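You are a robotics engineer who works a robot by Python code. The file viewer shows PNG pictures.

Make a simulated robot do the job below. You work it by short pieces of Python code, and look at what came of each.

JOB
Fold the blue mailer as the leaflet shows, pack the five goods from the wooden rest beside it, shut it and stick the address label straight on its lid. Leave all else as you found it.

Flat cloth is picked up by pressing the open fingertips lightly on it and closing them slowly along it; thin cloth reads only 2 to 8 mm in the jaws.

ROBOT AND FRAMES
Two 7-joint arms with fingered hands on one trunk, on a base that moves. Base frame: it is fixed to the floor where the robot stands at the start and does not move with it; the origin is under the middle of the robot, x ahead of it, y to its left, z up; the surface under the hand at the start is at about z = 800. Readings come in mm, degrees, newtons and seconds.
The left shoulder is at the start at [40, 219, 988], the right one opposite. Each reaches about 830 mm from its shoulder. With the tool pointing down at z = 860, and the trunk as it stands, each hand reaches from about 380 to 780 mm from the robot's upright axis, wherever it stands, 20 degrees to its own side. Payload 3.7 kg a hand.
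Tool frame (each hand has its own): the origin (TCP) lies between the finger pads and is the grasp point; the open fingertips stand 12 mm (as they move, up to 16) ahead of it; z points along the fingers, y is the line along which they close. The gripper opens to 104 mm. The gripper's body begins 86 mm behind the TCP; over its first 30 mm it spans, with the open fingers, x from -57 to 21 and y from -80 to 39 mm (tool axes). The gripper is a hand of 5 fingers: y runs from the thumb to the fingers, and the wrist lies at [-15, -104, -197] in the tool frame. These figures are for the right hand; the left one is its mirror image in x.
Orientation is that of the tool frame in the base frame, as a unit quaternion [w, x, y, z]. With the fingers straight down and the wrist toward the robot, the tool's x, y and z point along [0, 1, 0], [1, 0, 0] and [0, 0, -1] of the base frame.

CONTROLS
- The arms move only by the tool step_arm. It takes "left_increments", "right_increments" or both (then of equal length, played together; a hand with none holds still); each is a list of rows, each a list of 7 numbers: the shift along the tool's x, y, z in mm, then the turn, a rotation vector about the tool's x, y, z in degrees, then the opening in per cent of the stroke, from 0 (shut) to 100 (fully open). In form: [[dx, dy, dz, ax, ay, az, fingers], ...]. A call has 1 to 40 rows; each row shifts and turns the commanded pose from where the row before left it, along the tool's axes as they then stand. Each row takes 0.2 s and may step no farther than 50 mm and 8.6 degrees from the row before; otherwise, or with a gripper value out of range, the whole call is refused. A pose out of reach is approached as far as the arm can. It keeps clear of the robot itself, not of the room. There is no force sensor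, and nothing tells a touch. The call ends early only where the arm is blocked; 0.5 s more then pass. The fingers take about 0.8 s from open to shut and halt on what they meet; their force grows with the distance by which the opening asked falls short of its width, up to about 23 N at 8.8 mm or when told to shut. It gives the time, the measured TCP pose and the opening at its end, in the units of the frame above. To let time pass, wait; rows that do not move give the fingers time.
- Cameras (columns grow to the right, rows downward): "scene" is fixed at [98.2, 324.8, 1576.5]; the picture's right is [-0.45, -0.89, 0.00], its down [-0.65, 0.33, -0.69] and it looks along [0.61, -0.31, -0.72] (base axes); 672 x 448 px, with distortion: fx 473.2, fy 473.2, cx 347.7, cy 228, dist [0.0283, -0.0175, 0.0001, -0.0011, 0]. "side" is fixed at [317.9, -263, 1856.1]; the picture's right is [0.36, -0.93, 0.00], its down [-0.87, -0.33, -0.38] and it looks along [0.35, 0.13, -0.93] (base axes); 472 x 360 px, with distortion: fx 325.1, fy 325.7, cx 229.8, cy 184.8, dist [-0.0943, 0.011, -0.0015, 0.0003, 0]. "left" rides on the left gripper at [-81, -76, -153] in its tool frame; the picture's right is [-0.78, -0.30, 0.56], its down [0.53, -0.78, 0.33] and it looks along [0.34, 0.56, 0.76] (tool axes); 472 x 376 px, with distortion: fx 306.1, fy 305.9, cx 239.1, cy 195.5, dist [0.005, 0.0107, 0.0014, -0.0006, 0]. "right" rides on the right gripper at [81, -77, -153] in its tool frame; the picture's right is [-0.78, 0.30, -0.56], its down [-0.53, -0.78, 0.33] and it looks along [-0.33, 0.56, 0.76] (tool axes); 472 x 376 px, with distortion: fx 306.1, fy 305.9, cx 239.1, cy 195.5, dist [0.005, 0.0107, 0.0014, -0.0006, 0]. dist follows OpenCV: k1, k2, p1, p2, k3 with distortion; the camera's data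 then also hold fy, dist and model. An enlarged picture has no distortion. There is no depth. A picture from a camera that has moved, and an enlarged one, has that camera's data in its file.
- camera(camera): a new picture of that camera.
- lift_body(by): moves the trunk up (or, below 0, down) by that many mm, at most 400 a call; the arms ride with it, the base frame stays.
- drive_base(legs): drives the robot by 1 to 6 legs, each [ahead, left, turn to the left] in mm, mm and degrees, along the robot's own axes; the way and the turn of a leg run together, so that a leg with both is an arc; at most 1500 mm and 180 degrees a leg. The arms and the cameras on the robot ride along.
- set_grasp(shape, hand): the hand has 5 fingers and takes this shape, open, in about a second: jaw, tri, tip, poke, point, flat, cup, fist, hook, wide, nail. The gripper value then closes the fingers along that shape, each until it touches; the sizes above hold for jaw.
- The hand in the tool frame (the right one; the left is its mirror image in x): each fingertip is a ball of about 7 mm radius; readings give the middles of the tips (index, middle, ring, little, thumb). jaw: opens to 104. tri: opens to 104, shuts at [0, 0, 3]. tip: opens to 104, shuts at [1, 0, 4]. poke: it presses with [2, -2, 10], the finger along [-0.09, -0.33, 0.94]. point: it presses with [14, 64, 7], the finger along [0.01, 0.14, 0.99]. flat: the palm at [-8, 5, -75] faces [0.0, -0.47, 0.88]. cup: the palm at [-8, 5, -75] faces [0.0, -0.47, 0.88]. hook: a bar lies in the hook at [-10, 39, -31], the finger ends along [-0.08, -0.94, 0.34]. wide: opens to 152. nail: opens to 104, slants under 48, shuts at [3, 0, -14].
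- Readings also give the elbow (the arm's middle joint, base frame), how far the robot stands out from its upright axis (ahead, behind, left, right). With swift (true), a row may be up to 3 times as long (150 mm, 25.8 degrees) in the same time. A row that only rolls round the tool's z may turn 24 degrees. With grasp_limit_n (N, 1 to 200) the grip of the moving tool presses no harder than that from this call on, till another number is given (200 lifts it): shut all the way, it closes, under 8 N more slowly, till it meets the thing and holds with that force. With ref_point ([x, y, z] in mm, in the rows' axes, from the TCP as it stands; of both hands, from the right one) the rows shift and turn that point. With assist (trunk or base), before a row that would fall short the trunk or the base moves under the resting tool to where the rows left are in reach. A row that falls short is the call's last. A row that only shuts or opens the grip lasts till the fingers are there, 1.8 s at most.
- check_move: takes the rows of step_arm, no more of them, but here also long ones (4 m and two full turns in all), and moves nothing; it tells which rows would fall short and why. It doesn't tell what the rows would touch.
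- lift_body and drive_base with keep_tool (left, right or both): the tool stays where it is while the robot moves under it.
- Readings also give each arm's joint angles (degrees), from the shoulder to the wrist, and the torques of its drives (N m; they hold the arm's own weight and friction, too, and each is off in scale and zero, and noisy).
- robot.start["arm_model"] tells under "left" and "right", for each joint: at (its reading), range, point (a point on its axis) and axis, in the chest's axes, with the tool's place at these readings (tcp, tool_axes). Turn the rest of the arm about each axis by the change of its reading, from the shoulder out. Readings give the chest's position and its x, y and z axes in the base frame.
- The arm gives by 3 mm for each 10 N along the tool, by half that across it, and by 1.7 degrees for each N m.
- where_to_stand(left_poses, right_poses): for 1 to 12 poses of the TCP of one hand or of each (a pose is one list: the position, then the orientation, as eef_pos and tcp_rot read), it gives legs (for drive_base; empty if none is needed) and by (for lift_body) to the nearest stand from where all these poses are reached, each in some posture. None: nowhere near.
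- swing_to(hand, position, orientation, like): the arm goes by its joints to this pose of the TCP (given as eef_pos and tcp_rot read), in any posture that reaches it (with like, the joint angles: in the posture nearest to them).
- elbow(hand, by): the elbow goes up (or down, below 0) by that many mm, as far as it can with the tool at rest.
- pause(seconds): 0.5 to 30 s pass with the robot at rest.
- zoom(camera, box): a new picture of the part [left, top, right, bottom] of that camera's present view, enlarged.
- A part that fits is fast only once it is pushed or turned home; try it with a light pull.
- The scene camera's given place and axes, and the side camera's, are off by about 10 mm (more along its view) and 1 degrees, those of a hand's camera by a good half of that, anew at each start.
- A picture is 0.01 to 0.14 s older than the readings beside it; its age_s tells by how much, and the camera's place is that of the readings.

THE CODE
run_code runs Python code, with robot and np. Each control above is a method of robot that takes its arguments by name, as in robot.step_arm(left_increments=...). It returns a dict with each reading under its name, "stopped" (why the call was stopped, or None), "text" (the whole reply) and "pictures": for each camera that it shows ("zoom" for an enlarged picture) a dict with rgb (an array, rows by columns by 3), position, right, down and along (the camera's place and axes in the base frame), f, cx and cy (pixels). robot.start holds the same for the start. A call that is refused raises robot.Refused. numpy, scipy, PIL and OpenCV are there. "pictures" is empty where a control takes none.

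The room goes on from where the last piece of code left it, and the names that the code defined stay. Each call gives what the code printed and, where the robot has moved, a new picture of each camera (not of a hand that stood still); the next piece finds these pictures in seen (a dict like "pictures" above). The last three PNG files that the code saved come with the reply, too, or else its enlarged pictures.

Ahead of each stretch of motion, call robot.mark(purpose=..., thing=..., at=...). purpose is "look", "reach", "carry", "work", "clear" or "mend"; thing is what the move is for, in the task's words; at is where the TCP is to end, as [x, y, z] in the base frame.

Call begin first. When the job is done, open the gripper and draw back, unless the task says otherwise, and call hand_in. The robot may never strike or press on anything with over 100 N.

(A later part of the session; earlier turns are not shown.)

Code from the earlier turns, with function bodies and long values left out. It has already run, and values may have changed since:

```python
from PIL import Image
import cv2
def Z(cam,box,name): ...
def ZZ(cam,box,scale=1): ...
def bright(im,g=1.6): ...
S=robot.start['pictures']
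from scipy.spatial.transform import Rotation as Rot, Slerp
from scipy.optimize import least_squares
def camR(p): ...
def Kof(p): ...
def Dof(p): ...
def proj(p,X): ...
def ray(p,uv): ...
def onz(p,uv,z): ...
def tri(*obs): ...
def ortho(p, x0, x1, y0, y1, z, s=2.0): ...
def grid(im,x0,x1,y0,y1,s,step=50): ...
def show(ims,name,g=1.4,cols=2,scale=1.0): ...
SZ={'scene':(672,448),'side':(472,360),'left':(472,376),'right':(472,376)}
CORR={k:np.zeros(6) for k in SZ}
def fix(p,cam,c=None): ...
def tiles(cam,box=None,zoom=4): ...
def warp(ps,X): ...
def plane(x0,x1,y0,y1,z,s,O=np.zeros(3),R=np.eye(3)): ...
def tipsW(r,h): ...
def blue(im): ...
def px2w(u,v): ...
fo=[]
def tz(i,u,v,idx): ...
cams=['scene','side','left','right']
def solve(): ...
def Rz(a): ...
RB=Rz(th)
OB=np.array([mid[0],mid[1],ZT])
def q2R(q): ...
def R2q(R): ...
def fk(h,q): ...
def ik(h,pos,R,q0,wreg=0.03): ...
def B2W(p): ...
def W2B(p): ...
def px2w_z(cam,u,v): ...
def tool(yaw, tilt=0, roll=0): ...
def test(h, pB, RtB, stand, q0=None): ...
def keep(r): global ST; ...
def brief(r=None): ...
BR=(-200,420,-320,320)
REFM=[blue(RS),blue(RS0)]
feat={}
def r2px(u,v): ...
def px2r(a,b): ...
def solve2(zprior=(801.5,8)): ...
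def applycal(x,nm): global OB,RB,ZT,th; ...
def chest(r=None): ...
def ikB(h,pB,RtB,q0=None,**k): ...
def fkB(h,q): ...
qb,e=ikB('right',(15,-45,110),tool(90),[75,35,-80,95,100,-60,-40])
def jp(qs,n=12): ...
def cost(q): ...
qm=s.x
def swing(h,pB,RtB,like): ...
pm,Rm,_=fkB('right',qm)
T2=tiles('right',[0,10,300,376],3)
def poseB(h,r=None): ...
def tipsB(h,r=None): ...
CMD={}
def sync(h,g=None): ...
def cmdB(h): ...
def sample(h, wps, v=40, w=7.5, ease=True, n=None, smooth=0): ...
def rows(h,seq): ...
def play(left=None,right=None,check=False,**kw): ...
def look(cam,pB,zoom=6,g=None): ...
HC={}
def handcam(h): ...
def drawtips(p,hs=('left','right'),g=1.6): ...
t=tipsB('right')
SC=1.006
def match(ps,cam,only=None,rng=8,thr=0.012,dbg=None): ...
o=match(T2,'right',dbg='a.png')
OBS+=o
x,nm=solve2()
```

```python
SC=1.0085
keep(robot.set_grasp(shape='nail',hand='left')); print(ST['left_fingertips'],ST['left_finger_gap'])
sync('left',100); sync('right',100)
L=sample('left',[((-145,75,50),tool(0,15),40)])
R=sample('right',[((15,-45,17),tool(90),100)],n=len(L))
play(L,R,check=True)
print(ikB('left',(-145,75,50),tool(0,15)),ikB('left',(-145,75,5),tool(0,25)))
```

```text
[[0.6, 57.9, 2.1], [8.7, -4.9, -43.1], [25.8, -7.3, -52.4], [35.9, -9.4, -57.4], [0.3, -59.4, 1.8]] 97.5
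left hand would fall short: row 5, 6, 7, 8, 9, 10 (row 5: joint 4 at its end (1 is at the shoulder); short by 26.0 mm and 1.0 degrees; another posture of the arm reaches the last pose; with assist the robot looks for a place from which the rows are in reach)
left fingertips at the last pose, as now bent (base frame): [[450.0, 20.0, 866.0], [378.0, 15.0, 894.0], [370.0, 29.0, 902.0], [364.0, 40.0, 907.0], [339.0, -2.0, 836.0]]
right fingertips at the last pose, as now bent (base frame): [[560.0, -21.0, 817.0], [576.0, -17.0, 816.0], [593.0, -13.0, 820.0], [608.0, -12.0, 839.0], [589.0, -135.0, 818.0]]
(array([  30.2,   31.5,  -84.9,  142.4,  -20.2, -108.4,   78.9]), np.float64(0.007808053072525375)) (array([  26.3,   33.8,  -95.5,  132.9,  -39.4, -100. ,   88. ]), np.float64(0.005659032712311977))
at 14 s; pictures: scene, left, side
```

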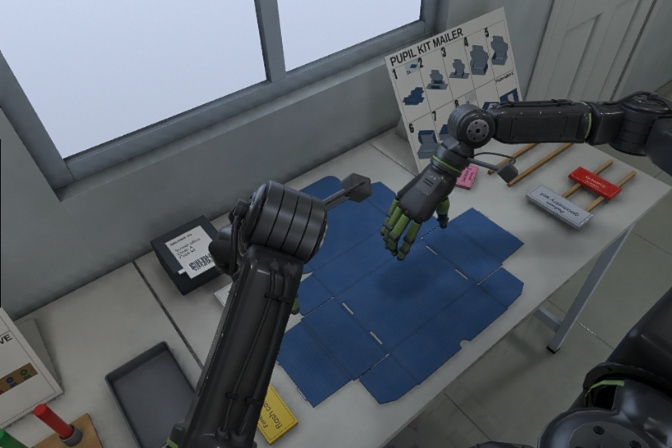

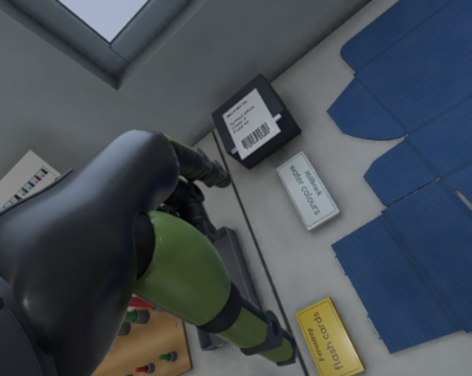

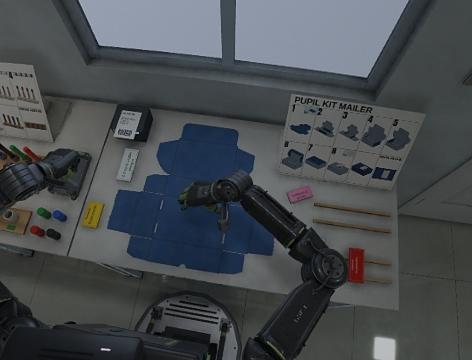

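```python
L=sample('left',[((-10,180,120),tool(0,15),70),((-75,100,55),tool(0,24),45),((-142,70,36),tool(0,25),40)],v=45,smooth=1)
R=sample('right',[((15,-45,17),tool(90),100)],n=len(L))
play(L,R,check=True)
```

```text
every row is in reach
left fingertips at the last pose, as now bent (base frame): [[451.0, 15.0, 862.0], [375.0, 9.0, 881.0], [365.0, 23.0, 886.0], [358.0, 33.0, 891.0], [346.0, -6.0, 812.0]]
right fingertips at the last pose, as now bent (base frame): [[560.0, -21.0, 817.0], [576.0, -17.0, 816.0], [593.0, -13.0, 820.0], [608.0, -12.0, 839.0], [589.0, -135.0, 818.0]]
at 16 s; pictures: scene, side
```

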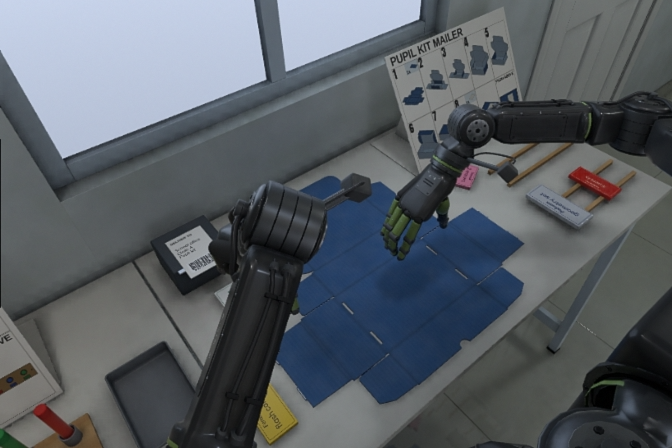

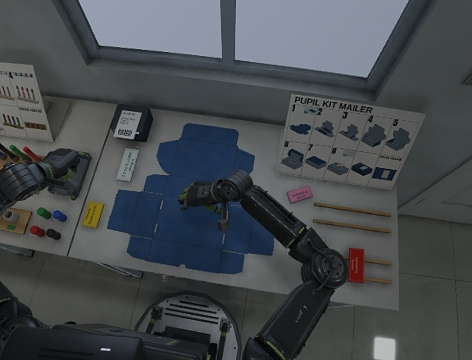

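```python
robot.mark(purpose='reach',thing='blue mailer, front wall edge (right hand holds the base)',at=B2W([-142,70,10]).tolist())
play(L,R); brief(); print(ST['left_fingertips']); print(tipsB('left')); print(tipsB('right'))
t=tipsB('left')
show([drawtips(look('scene',(t[0]+t[4])/2+[0,0,10],7),g=1.8),drawtips(look('side',(t[0]+t[4])/2,8),g=2.2),drawtips(look('left',(t[0]+t[4])/2,2.5),g=1.8),drawtips(look('right',(t[0]+t[4])/2,3),g=1.8)],'a.png',g=1)
```

```text
left at [-142.2   66.9   38.3] err [-0.2 -3.1  2.3] ang [ 0.1  0.5 -0.2] gap 41.4
right at [ 15.4 -46.2  18.1] err [ 0.4 -1.2  1.1] ang [ 0.1 -0.4 -0.1] gap 103.5
left B [-142.2   66.9   38.3] gap 41.4 nail q [28.0, 32.0, -93.0, 137.0, -37.0, -104.0, 83.0] tq [6.64, 0.78, 1.48, 4.23, -0.74, -0.19, 0.17]
right B [ 15.4 -46.2  18.1] gap 103.5 jaw q [64.0, 32.0, -81.0, 86.0, 94.0, -55.0, -47.0] tq [16.52, -1.14, 6.33, 3.6, 0.47, 0.21, 0.09]
t 18.4 base [106.3, -119.5, 11.2] chest [108.2, -122.3, 1175.1]
[[-2.0, 27.2, -13.5], [8.7, -3.7, -46.7], [25.4, -7.6, -55.2], [35.3, -8.0, -62.0], [-0.9, -28.3, -15.3]]
[[-123.    64.8   61.9]
 [-164.9   75.6   79.3]
 [-171.9   92.4   85.4]
 [-175.1  102.3   91.5]
 [-174.3   66.2   40.5]]
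[[   9.1   12.3   14.2]
 [  26.4   12.5   14.3]
 [  43.7   13.5   17.1]
 [  59.    10.2   36.8]
 [  15.2 -104.8   15.9]]
at 18 s; pictures: scene, right, left, side, a.png
```

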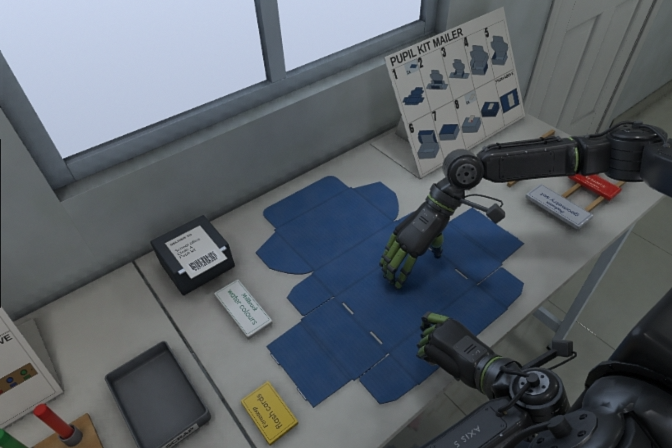

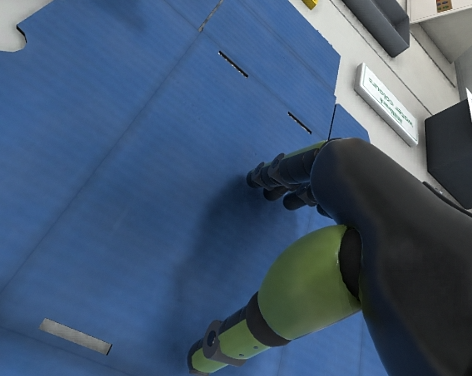

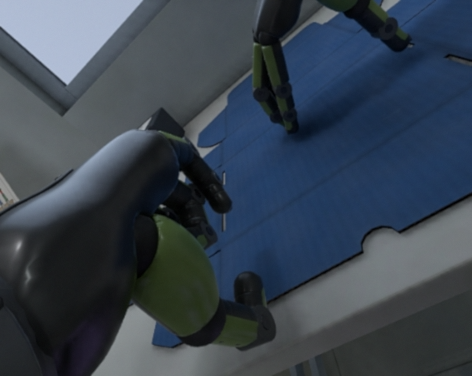

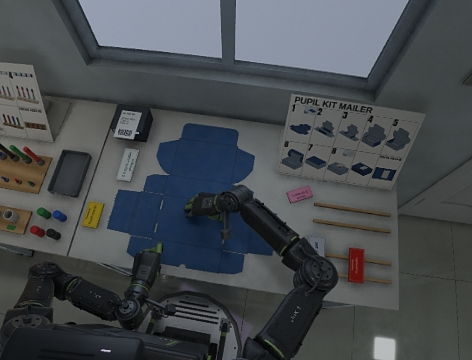

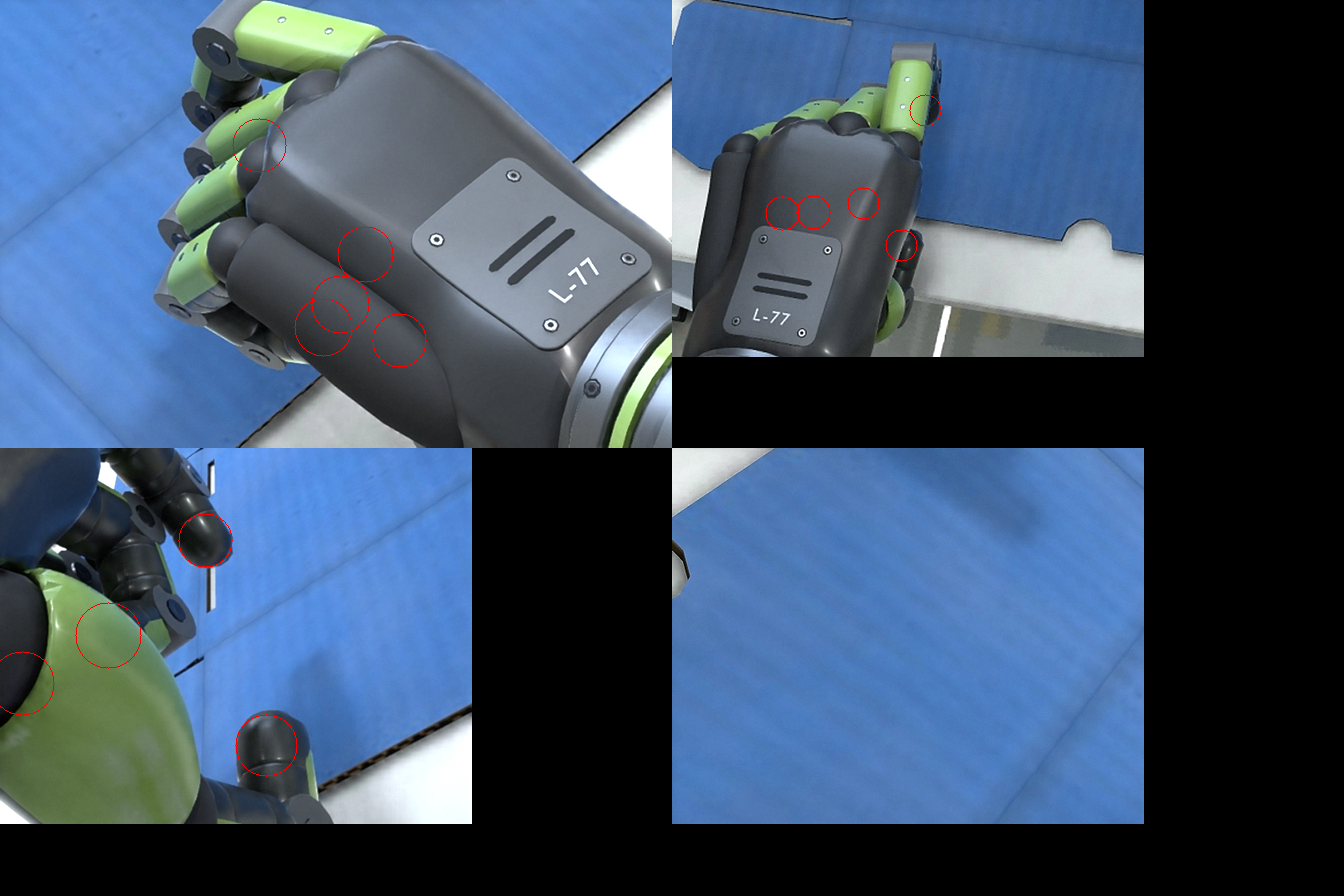

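```python
t=tipsB('left'); pl=look('left',t[4]+[-10,0,3],3.2); pl2=look('left',t[0]+[5,0,12],3.2)
tr=tipsB('right'); pr=look('left',tr[0]+[0,0,10],6); pr2=look('left',tr[4]+[0,0,10],6)
show([drawtips(q,g=2.2) for q in(pl,pl2,pr,pr2)],'a.png',g=1,scale=1.5)
T3=tiles('left',[170,20,472,376],3); T3r=tiles('right',[0,0,330,376],3)
o1=match(T3,'left',dbg='b.png'); o2=match(T3r,'right')
```

```text
left [('w1L', np.float64(0.8), np.float64(-1.1), 0.0027), ('lcL', np.float64(-0.5), np.float64(-1.3), 0.0037), ('tkL', np.float64(-0.3), np.float64(-1.3), 0.0021), ('notch', np.float64(2.1), np.float64(-0.1), 0.0003)]
right [('s1L', np.float64(-0.8), np.float64(1.7), 0.0026), ('s2L', np.float64(-0.8), np.float64(1.3), 0.0009)]
at 18 s; pictures: a.png, b.png
```

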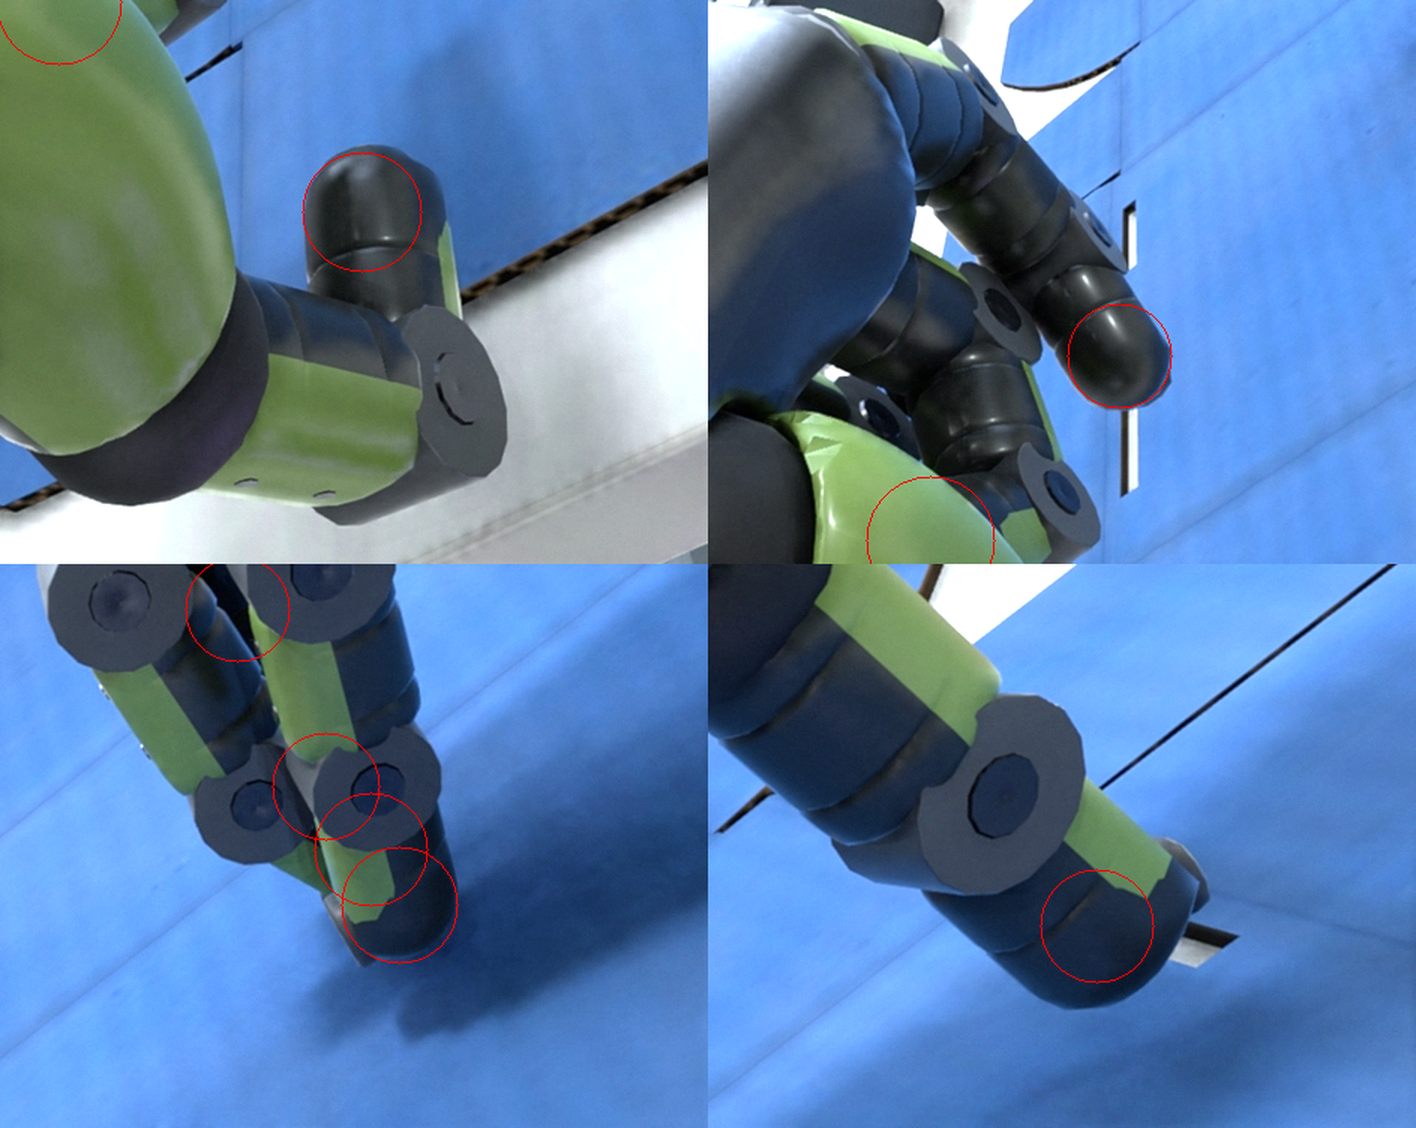

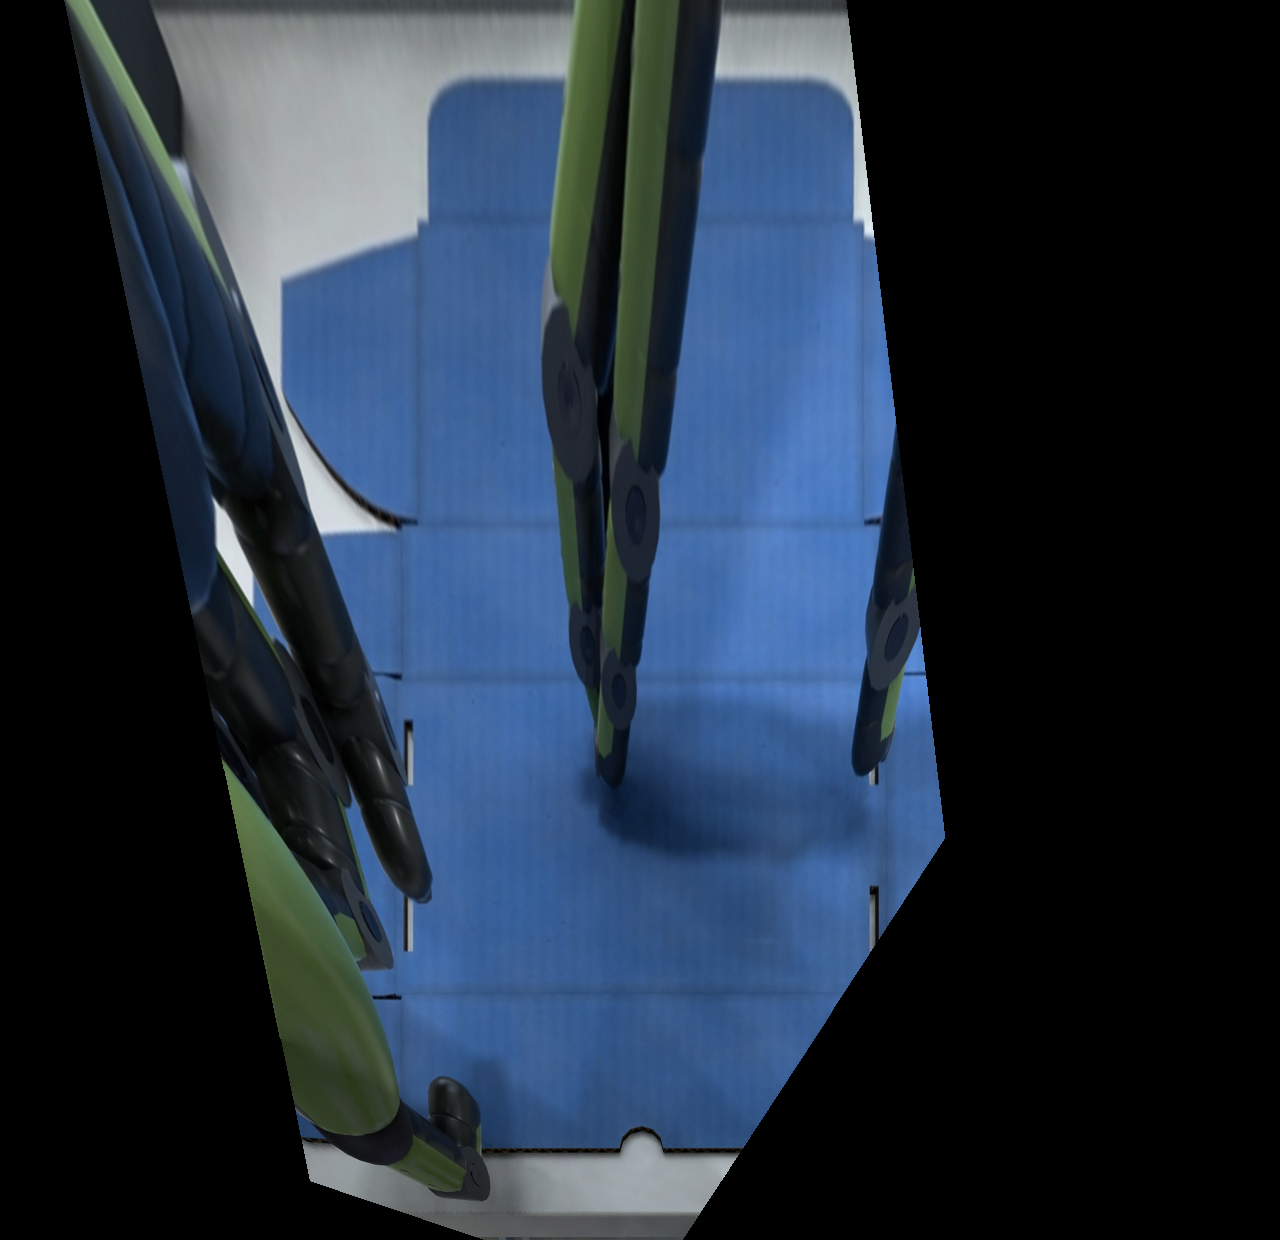

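```python
feat['s2Rb']=(-41,-116)
OBS+=o1+o2
def addtip(cam,p,uv,h,i): fo.append((cam,p['raw'],uv,tipsW(ST,h)[i]))
addtip('left',pl2,((1120-708)/1.5,356/1.5),'left',0); addtip('left',pr,(400/1.5,(905-564)/1.5),'right',0)
x,nm=solve2(); applycal(x,nm)
for k in cams: print(k,np.round(CORR[k],2).tolist())
def toolray(h,p,uv,xplane):
    R=q2R(ST[h+'_tcp_rot']); o=R.T@(p['position']-np.array(ST[h+'_eef_pos'])); d=R.T@ray(p,uv)[0]; return o+d*(xplane-o[0])/d[0]
for xp in (-6,-10,-14):
    print(xp,'thumb pin',toolray('left',pl,(455/1.5,385/1.5),xp),'index DIP',toolray('left',pl2,((1102-708)/1.5,228/1.5),xp),'index PIP',toolray('left',pl2,((985-708)/1.5,85/1.5),xp))
print(ST['left_fingertips'])
# right thumb and index in jaw shape, from two cameras
prr=look('right',tr[4]+[0,0,10],4); pri=look('right',tr[0]+[0,0,10],5)
show([drawtips(q,g=2.0) for q in(prr,pri)],'a.png',g=1,scale=1.5)
for xp in (6,10,14): print(xp,'R thumb pin',toolray('right',pr2,((1003-708)/1.5,(795-564)/1.5),xp),'R idx DIP',toolray('right',pr,(378/1.5,(790-564)/1.5),xp+4))
print('R idx nail',toolray('right',pr,(362/1.5,(965-564)/1.5),9),'R thumb nail',toolray('right',pr2,((1207-708)/1.5,(905-564)/1.5),3))
```

```text
z 802.39 sd [0.7 0.9 0.8] rms 0.13976217970750224
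[[0.12, -0.15, -0.0, -0.05, -0.07, 0.04], [-0.18, 0.03, -0.15, -0.1, 0.08, 0.07], [0.01, 0.22, 0.12, 0.1, -0.01, -0.12], [0.27, -0.1, 0.06, 0.01, -0.06, -0.02], [0.37, -0.17, 0.05, -0.01, -0.17, 0.0], [-0.09, 0.28, -0.15, 0.01, 0.07, 0.05], [0.1, 0.22, -0.0, 0.08, -0.03, -0.02]]
OB [551.9 -35.1 802.4] th 11.56342238585789 scale 1.0074
scene [7.58, -7.05, 2.15, 0.17, 0.4, -1.0]
side [0.29, -1.67, -15.28, -0.11, -0.01, -0.13]
left [-2.27, 4.55, -8.2, -0.31, 0.06, -0.07]
right [-0.63, -0.67, -1.92, 0.05, -0.0, 0.46]
-6 thumb pin [ -6.  -49.5 -17.7] index DIP [ -6.   47.1 -13.7] index PIP [ -6.   63.5 -32.5]
-10 thumb pin [-10.  -51.3 -25.5] index DIP [-10.   39.9 -21.7] index PIP [-10.   55.3 -39.5]
-14 thumb pin [-14.  -53.1 -33.2] index DIP [-14.   32.7 -29.6] index PIP [-14.   47.2 -46.4]
[[-2.0, 27.2, -13.5], [8.7, -3.7, -46.7], [25.4, -7.6, -55.2], [35.3, -8.0, -62.0], [-0.9, -28.3, -15.3]]
6 R thumb pin [  6.  -54.2 -17.3] R idx DIP [ 10.   52.8 -10.2]
10 R thumb pin [ 10.  -53.  -18.9] R idx DIP [ 14.   52.5 -11.9]
14 R thumb pin [ 14.  -51.7 -20.4] R idx DIP [ 18.   52.3 -13.6]
R idx nail [ 9.  65.6  6. ] R thumb nail [  3.  -66.9   5.9]
at 18 s; pictures: a.png
```

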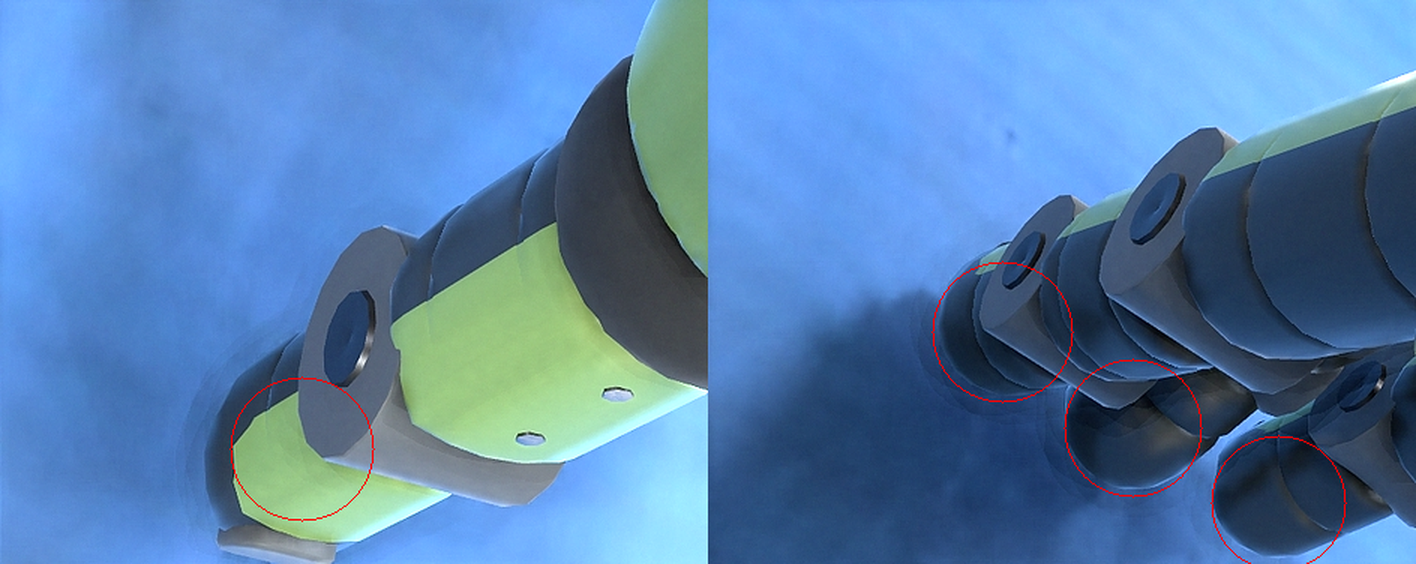

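```python
SC=1.0074
def at_tip(h,i,pB,R,tip=None):
    # TCP pose that puts fingertip i at pB
    t=np.array(ST[h+'_fingertips'][i] if tip is None else tip); return np.array(pB,float)-R@t
sync('left');sync('right')
Rl=tool(0,10); TH=np.array(ST['left_fingertips'][4])
L=sample('left',[(at_tip('left',4,(-170,60,14),Rl),Rl,40),(at_tip('left',4,(-170,60,5.5),Rl),Rl,40)],v=10)
R=sample('right',[((15,-45,8),tool(90),100)],v=3)
play(L,R); brief(); print(ST['left_fingertips'],ST['right_fingertips']); print(tipsB('left')[[0,4]]); print(tipsB('right'))
t=tipsB('left'); tr=tipsB('right')
show([drawtips(q,g=2.0) for q in(look('left',t[4]+[0,0,0],4),look('left',tr[0],6),look('scene',t[4],8),look('side',t[4],10))],'a.png',g=1)
```

```text
left at [-139.4   63.1   -4.1] err [0.1 2.2 0.6] ang [ 0.1 -0.4  0.1] gap 41.4
right at [ 14.6 -45.9  10.8] err [-0.4 -0.9  2.8] ang [0.7 0.  0.3] gap 103.2
left B [-139.4   63.1   -4.1] gap 41.4 nail q [28.0, 31.0, -84.0, 133.0, -17.0, -100.0, 82.0] tq [6.23, 1.46, 1.25, 3.46, -0.44, -0.39, 0.09]
right B [ 14.6 -45.9  10.8] gap 103.2 jaw q [63.0, 32.0, -80.0, 85.0, 95.0, -55.0, -48.0] tq [13.87, -0.87, 4.43, 3.2, 0.19, -0.22, 0.03]
t 20.1 base [106.3, -119.5, 11.2] chest [107.8, -122.8, 1175.1]
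[[-2.0, 27.2, -13.5], [8.7, -3.7, -46.7], [25.4, -7.6, -55.2], [35.3, -8.0, -62.0], [-1.8, -27.9, -15.0]] [[6.4, 58.5, 4.0], [-10.9, 58.7, 4.0], [-28.2, 59.7, 1.3], [-43.6, 56.5, -18.3], [0.1, -58.6, 2.1]]
[[-115.1   61.1   14.1]
 [-169.5   61.2    5.6]]
[[   7.9   12.6    7.5]
 [  25.2   12.9    7.5]
 [  42.5   13.9   10.2]
 [  58.    10.6   29.8]
 [  14.8 -104.5    8. ]]
at 20 s; pictures: scene, right, left, side, a.png
```

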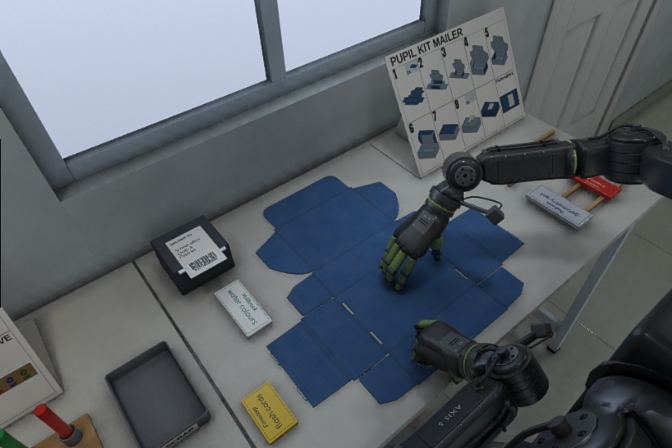

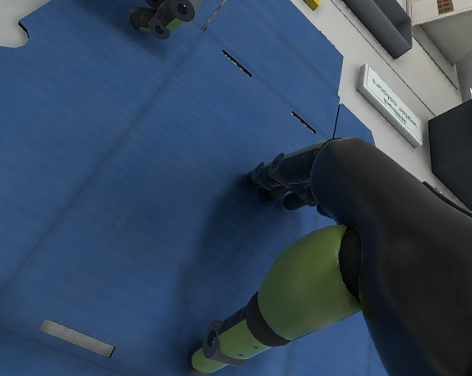

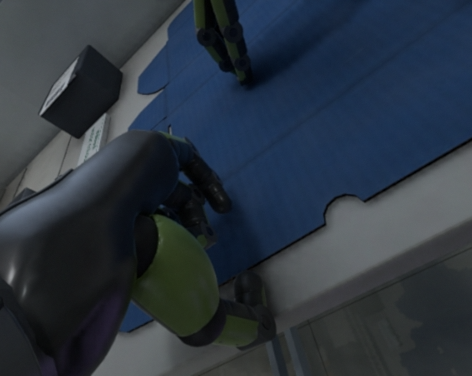

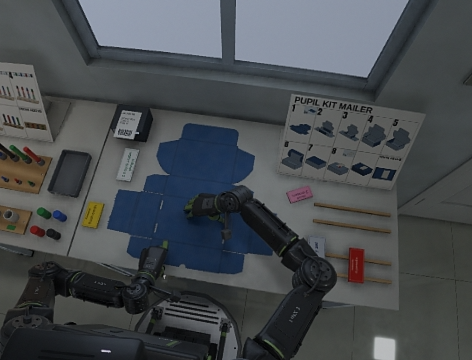

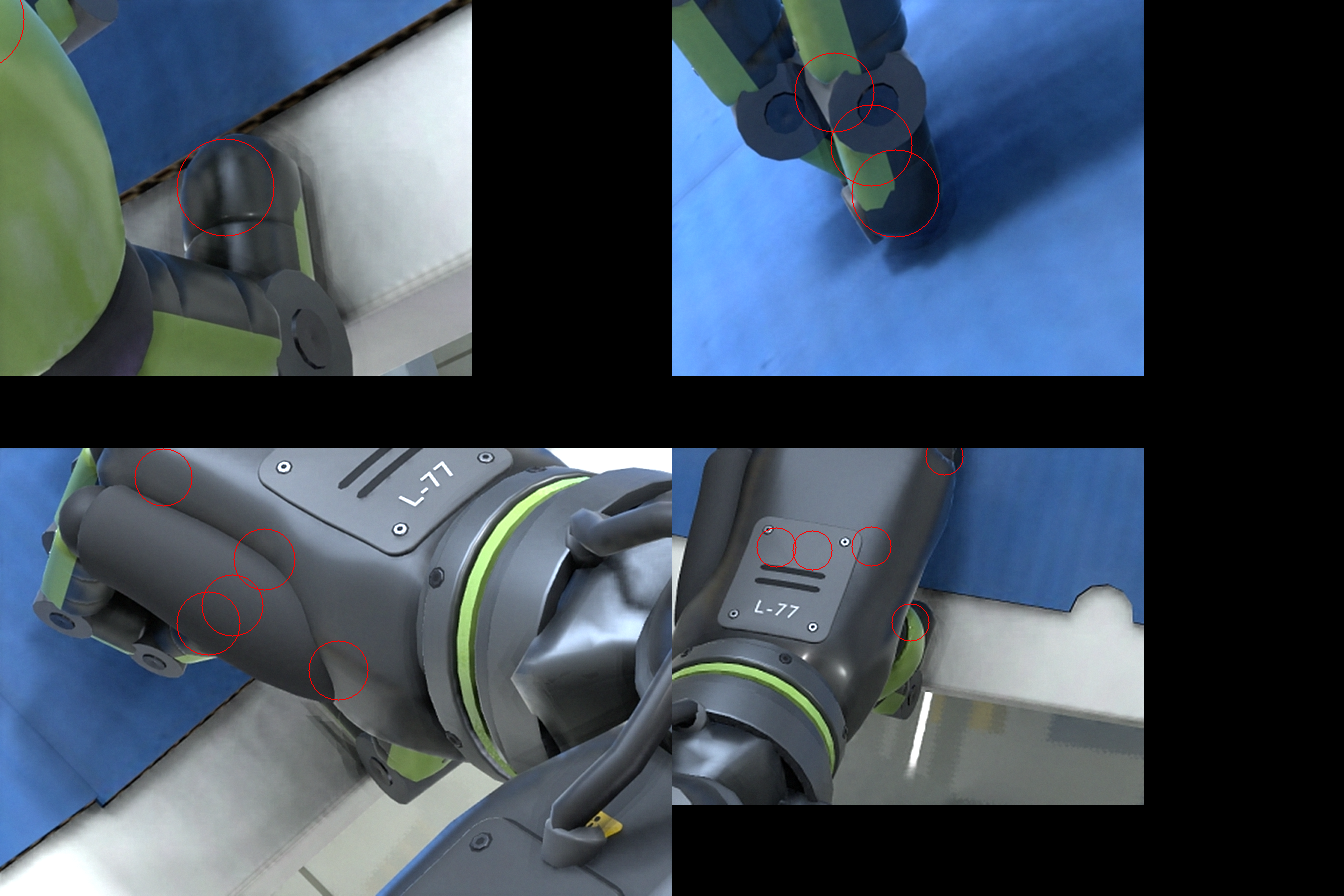

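```python
robot.mark(purpose='work',thing='blue mailer, front wall (fold up)',at=B2W([-30,60,50]).tolist())
p,R_,g=cmdB('left')
play(sample('left',[(p+[13,0,0],)],v=4),sample('right',[(cmdB('right')[0]+[0,0,-1.5],)]))
brief(); print(ST['left_fingertips']); print(tipsB('left')[[0,4]])
t=tipsB('left')
show([drawtips(q,g=2.0) for q in(look('left',t[4]+[0,0,0],4),look('left',[-150,0,0],2.5),look('scene',[-150,130,0],6),look('right',[-150,0,0],3))],'a.png',g=1)
```

```text
left at [-129.6   63.6   -3.3] err [-3.1  2.7  1.4] ang [ 0.1 -0.1  0.2] gap 41.8
right at [ 16.2 -45.7  10.8] err [ 1.2 -0.7  4.3] ang [ 0.9 -0.3 -0.1] gap 104.2
left B [-129.6   63.6   -3.3] gap 41.8 nail q [29.0, 31.0, -83.0, 132.0, -15.0, -99.0, 82.0] tq [8.02, 1.95, 2.36, 2.23, -1.08, 0.03, 0.24]
right B [ 16.2 -45.7  10.8] gap 104.2 jaw q [63.0, 32.0, -80.0, 85.0, 95.0, -55.0, -48.0] tq [13.95, -1.25, 3.75, 2.98, -0.01, -0.39, 0.08]
t 21.6 base [106.2, -119.5, 11.2] chest [108.3, -122.2, 1174.7]
[[-2.0, 27.2, -13.5], [8.7, -3.7, -46.7], [25.4, -7.6, -55.2], [35.3, -8.0, -62.0], [-1.2, -30.3, -14.5]]
[[-105.2   61.7   14.8]
 [-161.9   62.3    5.7]]
at 22 s; pictures: scene, left, side, a.png
```

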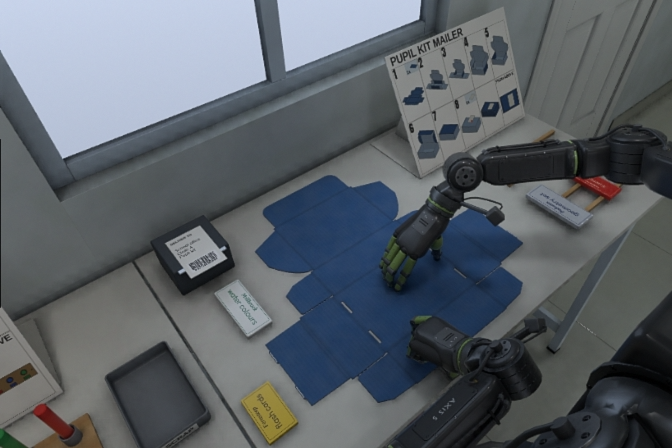

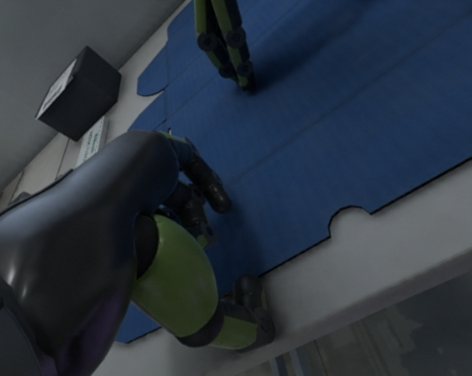

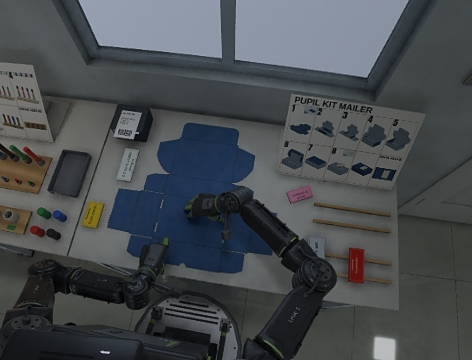

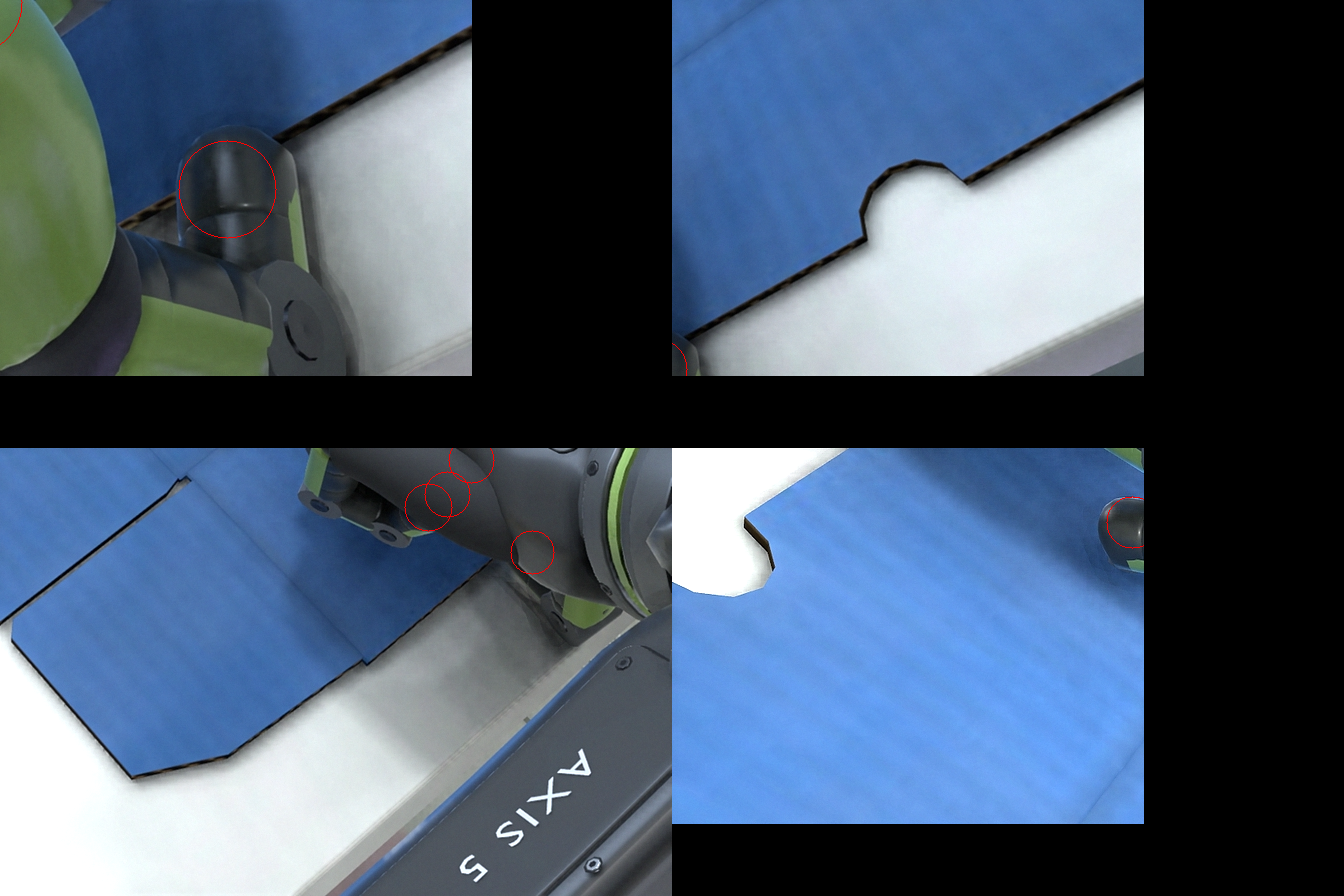

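```python
k_=SC
D=dict(bu=78.5*k_,bv=122*k_,H=77.5*k_,wv=119.3*k_,ear=73.7*k_,lid=153*k_,lv=111*k_,tuck=72*k_,so=78*k_,st=6.5*k_,si=75*k_)
MS=dict(u=0.,v=0.,a=0.,z=0.,rx=0.,ry=0.,front=0.,back=0.,lid=0.,tuck=0.,wL=0.,wR=0.,fL=0.,fR=0.,bL=0.,bR=0.,oL=0.,oR=0.,tL=0.,tR=0.,iL=0.,iR=0.)
def _P(l): return np.array([[a*k_,b*k_,0] for a,b in l],float)
PAN={'base':(None,None,_P([(-78.5,-122),(-78.5,122),(78.5,122),(78.5,-122)])),
'front':('base',((-78.5,0),(0,1)),_P([(-78.5,-119.3),(-156,-119.3),(-156,-11),(-148,-8),(-145,0),(-148,8),(-156,11),(-156,119.3),(-78.5,119.3)])),
'back':('base',((78.5,0),(0,-1)),_P([(78.5,-119.3),(155.5,-119.3),(155.5,119.3),(78.5,119.3)])),
'lid':('back',((155.5,0),(0,-1)),_P([(155.5,-111),(308.5,-111),(308.5,111),(155.5,111)])),
'tuck':('lid',((308.5,0),(0,-1)),_P([(308.5,-106.5),(359,-106.5),(370,-103.6),(377.6,-96),(380.5,-85),(380.5,85),(377.6,96),(370,103.6),(359,106.5),(308.5,106.5)]))}
for s_,n in((1,'L'),(-1,'R')):
    m=lambda l:_P([(a,b*s_) for a,b in l])
    PAN['w'+n]=('lid',((0,111*s_),(s_,0)),m([(158.5,111),(159.5,120),(165,133),(179,150),(198,165),(223,179.3),(278.5,179.3),(302,111)]))
    PAN['f'+n]=('front',((0,119.3*s_),(s_,0)),m([(-82,119.3),(-82,189),(-86,193),(-138.5,193),(-150.5,168),(-154,119.3)]))
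    PAN['b'+n]=('back',((0,119.3*s_),(s_,0)),m([(82,119.3),(82,189),(86,193),(138,193),(150,168),(153.5,119.3)]))
    PAN['o'+n]=('base',((0,122*s_),(s_,0)),m([(-79.8,122),(-79.8,200),(79.8,200),(79.8,122)]))
    PAN['t'+n]=('o'+n,((0,200*s_),(s_,0)),m([(-75.5,200),(-75.5,206.5),(75.5,206.5),(75.5,200)]))
    PAN['i'+n]=('t'+n,((0,206.5*s_),(s_,0)),m([(-75.5,206.5),(-73,281.5),(-57,281.5),(-55,284.5),(-28,284.5),(-26,281.5),(26,281.5),(28,284.5),(55,284.5),(57,281.5),(73,281.5),(75.5,206.5)]))
HZ=-0.75
def frames(ms=None):
    ms=ms or MS; F={'base':(Rz(np.radians(ms['a']))@Rot.from_euler('xy',[ms['rx'],ms['ry']],degrees=True).as_matrix(),np.array([ms['u'],ms['v'],ms['z']]))}
    for n,(par,hg,_) in PAN.items():
        if par is None: continue
        R,t=F[par]; p=np.array([hg[0][0]*k_,hg[0][1]*k_,HZ]); Ri=Rot.from_rotvec(np.radians(ms[n])*np.array([*hg[1],0.])).as_matrix()
        F[n]=(R@Ri,R@(p-Ri@p)+t)
    return F
def mp(n,p,ms=None,**kw):
    # flat-blank point (mm) on panel n -> B frame
    R,t=frames({**(ms or MS),**kw})[n]; return R@np.array(p,float)+t
def overlay(p,ms=None,g=1.8,only=None,col=(255,255,0),tips=True):
    im=drawtips(p,g=g,hs=('left','right') if tips else ()); F=frames(ms)
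    for n,(_,_,poly) in PAN.items():
        if only and n not in only: continue
        R,t=F[n]; Q=poly@R.T+t; Q=np.vstack([Q,Q[:1]]); Q=np.vstack([np.linspace(a,b,12) for a,b in zip(Q,Q[1:])]); W=OB+Q@RB.T
        ok=((W-p['position'])@p['along'])>0.55*np.linalg.norm(W-p['position'],axis=1); uv=proj(p,W)
        for i in range(len(uv)-1):
            if ok[i] and ok[i+1] and abs(uv[i:i+2]).max()<5000: cv2.line(im,tuple((uv[i]*16).astype(int).tolist()),tuple((uv[i+1]*16).astype(int).tolist()),col,1,cv2.LINE_AA,4)
    return im
def flatpose(ps,cam,only=None,rng=24,thr=0.006):
    Rb,tb=frames()['base']; tb=tb*[1,1,0]
    F=[fix(p,cam) if 'raw' not in p else p for p in ps]; im=warp(F,plane(*BR,0,2,OB+RB@tb,RB@Rb*SC)); m=blue(im); valid=im.sum(2)>0; A=[];Bq=[]
    m=np.pad(m,40); valid=np.pad(valid,40); ref=np.pad(REFM[0],40)
    for n,(u,v) in feat.items():
        if only and n not in only: continue
        a,b=r2px(u,v); a+=40;b+=40; h=38 if n[:2] in('s1','s2','tk') else 20
        if not valid[b-h-2:b+h+3,a-h-2:a+h+3].all(): continue
        T=ref[b-h:b+h+1,a-h:a+h+1]; sc=cv2.matchTemplate(m[b-h-rng:b+h+rng+1,a-h-rng:a+h+rng+1],T,cv2.TM_SQDIFF)/T.size
        if sc.min()>thr or T.std()<0.1: continue
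        s8=cv2.resize(sc,None,fx=8,fy=8,interpolation=cv2.INTER_CUBIC); j,i=np.unravel_index(s8.argmin(),s8.shape)
        da,db=-rng+(i+.5)/8-.5,-rng+(j+.5)/8-.5; A.append(np.array([u,v,0])*SC); Bq.append(Rb@(np.array([u-db/2,v-da/2,0])*SC)+tb)
    A=np.array(A);Bq=np.array(Bq)
    s=least_squares(lambda x:((A@Rz(np.radians(x[2])).T)[:,:2]+x[:2]-Bq[:,:2]).ravel(),[MS['u'],MS['v'],MS['a']],loss='cauchy',f_scale=0.5)
    print(cam,'pose',s.x.round(2).tolist(),'n',len(A),'res',np.abs(s.fun).round(1).max()); return s.x
ps=tiles('side',[100,115,285,280],4); xs=flatpose(ps,'side'); ps2=tiles('scene',[255,170,530,410],3); flatpose(ps2,'scene')
MS.update(u=xs[0],v=xs[1],a=xs[2])
show([overlay(q) for q in(look('left',t[4]+[0,0,0],4),look('left',[-150,0,0],2.5),look('scene',[-150,130,0],6),look('scene',[-150,-130,0],6))],'a.png',g=1)
print('edge at thumb',mp('front',(-157.2,62,0)))
```

```text
side pose [2.75, 0.33, -0.21] n 22 res 0.4
scene pose [2.76, 0.39, -0.21] n 16 res 1.1
edge at thumb [-154.2   62.9    0. ]
at 22 s; pictures: a.png
```

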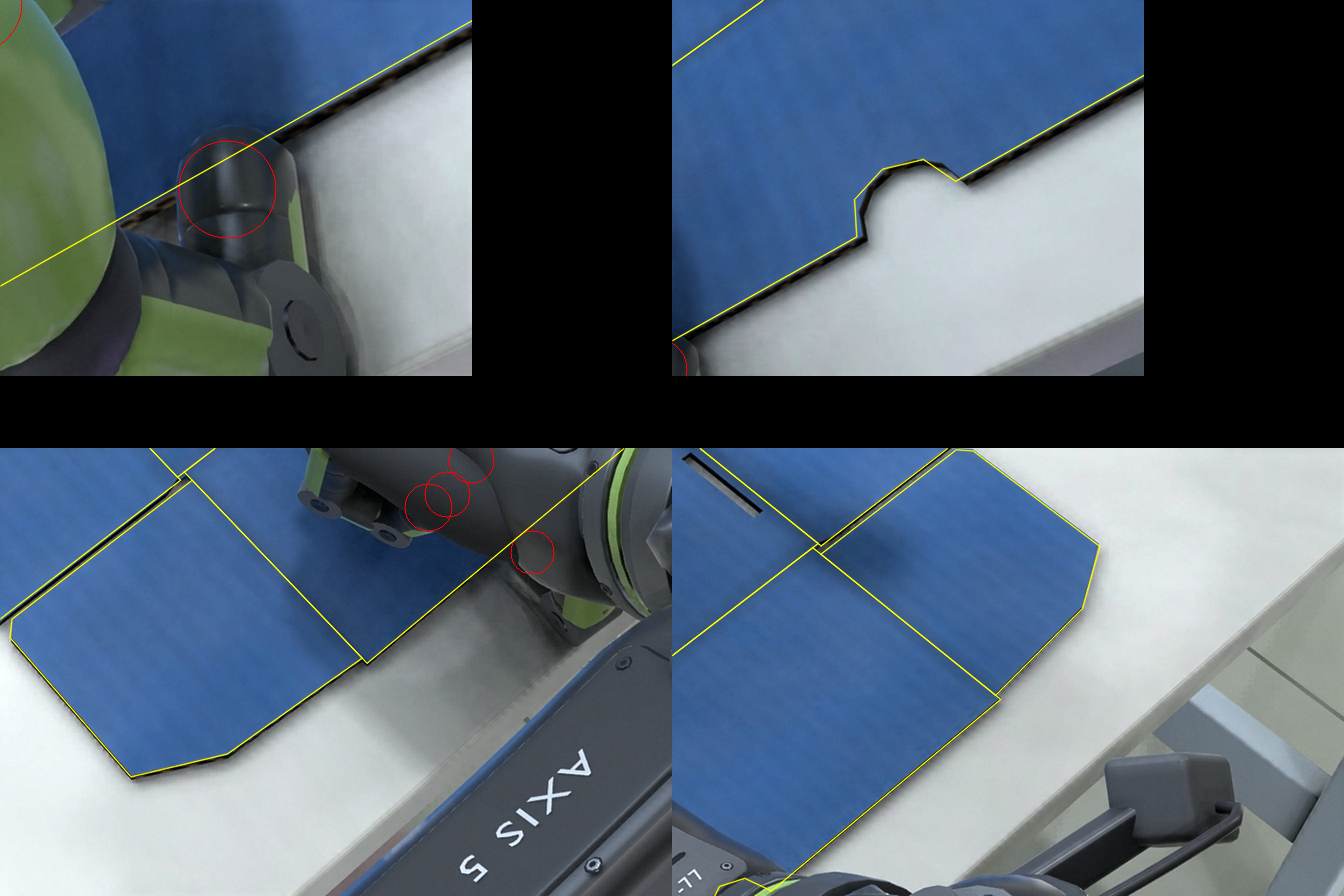

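```python
p,R_,g=cmdB('left')
play(sample('left',[(p+[0.5,0,9],)],v=2.5))
brief(); print(ST['left_fingertips']); print(tipsB('left')[[0,4]])
t=tipsB('left')
show([overlay(q) for q in(look('left',t[4]+[0,0,0],4),look('left',[-150,0,0],2.5),look('scene',[-150,130,0],6),look('scene',[-150,-130,0],6))],'a.png',g=1)
```

```text
left at [-124.7   63.4    3.5] err [ 1.3  2.5 -0.8] ang [ 0.  -0.4  0.1] gap 41.6
left B [-124.7   63.4    3.5] gap 41.6 nail q [30.0, 31.0, -83.0, 133.0, -14.0, -100.0, 81.0] tq [7.45, 0.23, 2.11, 4.21, -0.62, -0.21, 0.07]
right B [ 16.4 -43.6  10.9] gap 104.2 jaw q [63.0, 32.0, -80.0, 85.0, 95.0, -55.0, -48.0] tq [13.26, 0.29, 3.21, 3.31, -0.09, -0.59, 0.09]
t 23.1 base [106.4, -119.5, 11.2] chest [109.9, -122.6, 1175.3]
[[-2.0, 27.2, -13.5], [8.7, -3.7, -46.7], [25.4, -7.6, -55.2], [35.3, -8.0, -62.0], [-1.1, -25.5, -15.9]]
[[-100.4   61.5   21.7]
 [-152.7   62.3   14.6]]
at 23 s; pictures: scene, left, side, a.png
```

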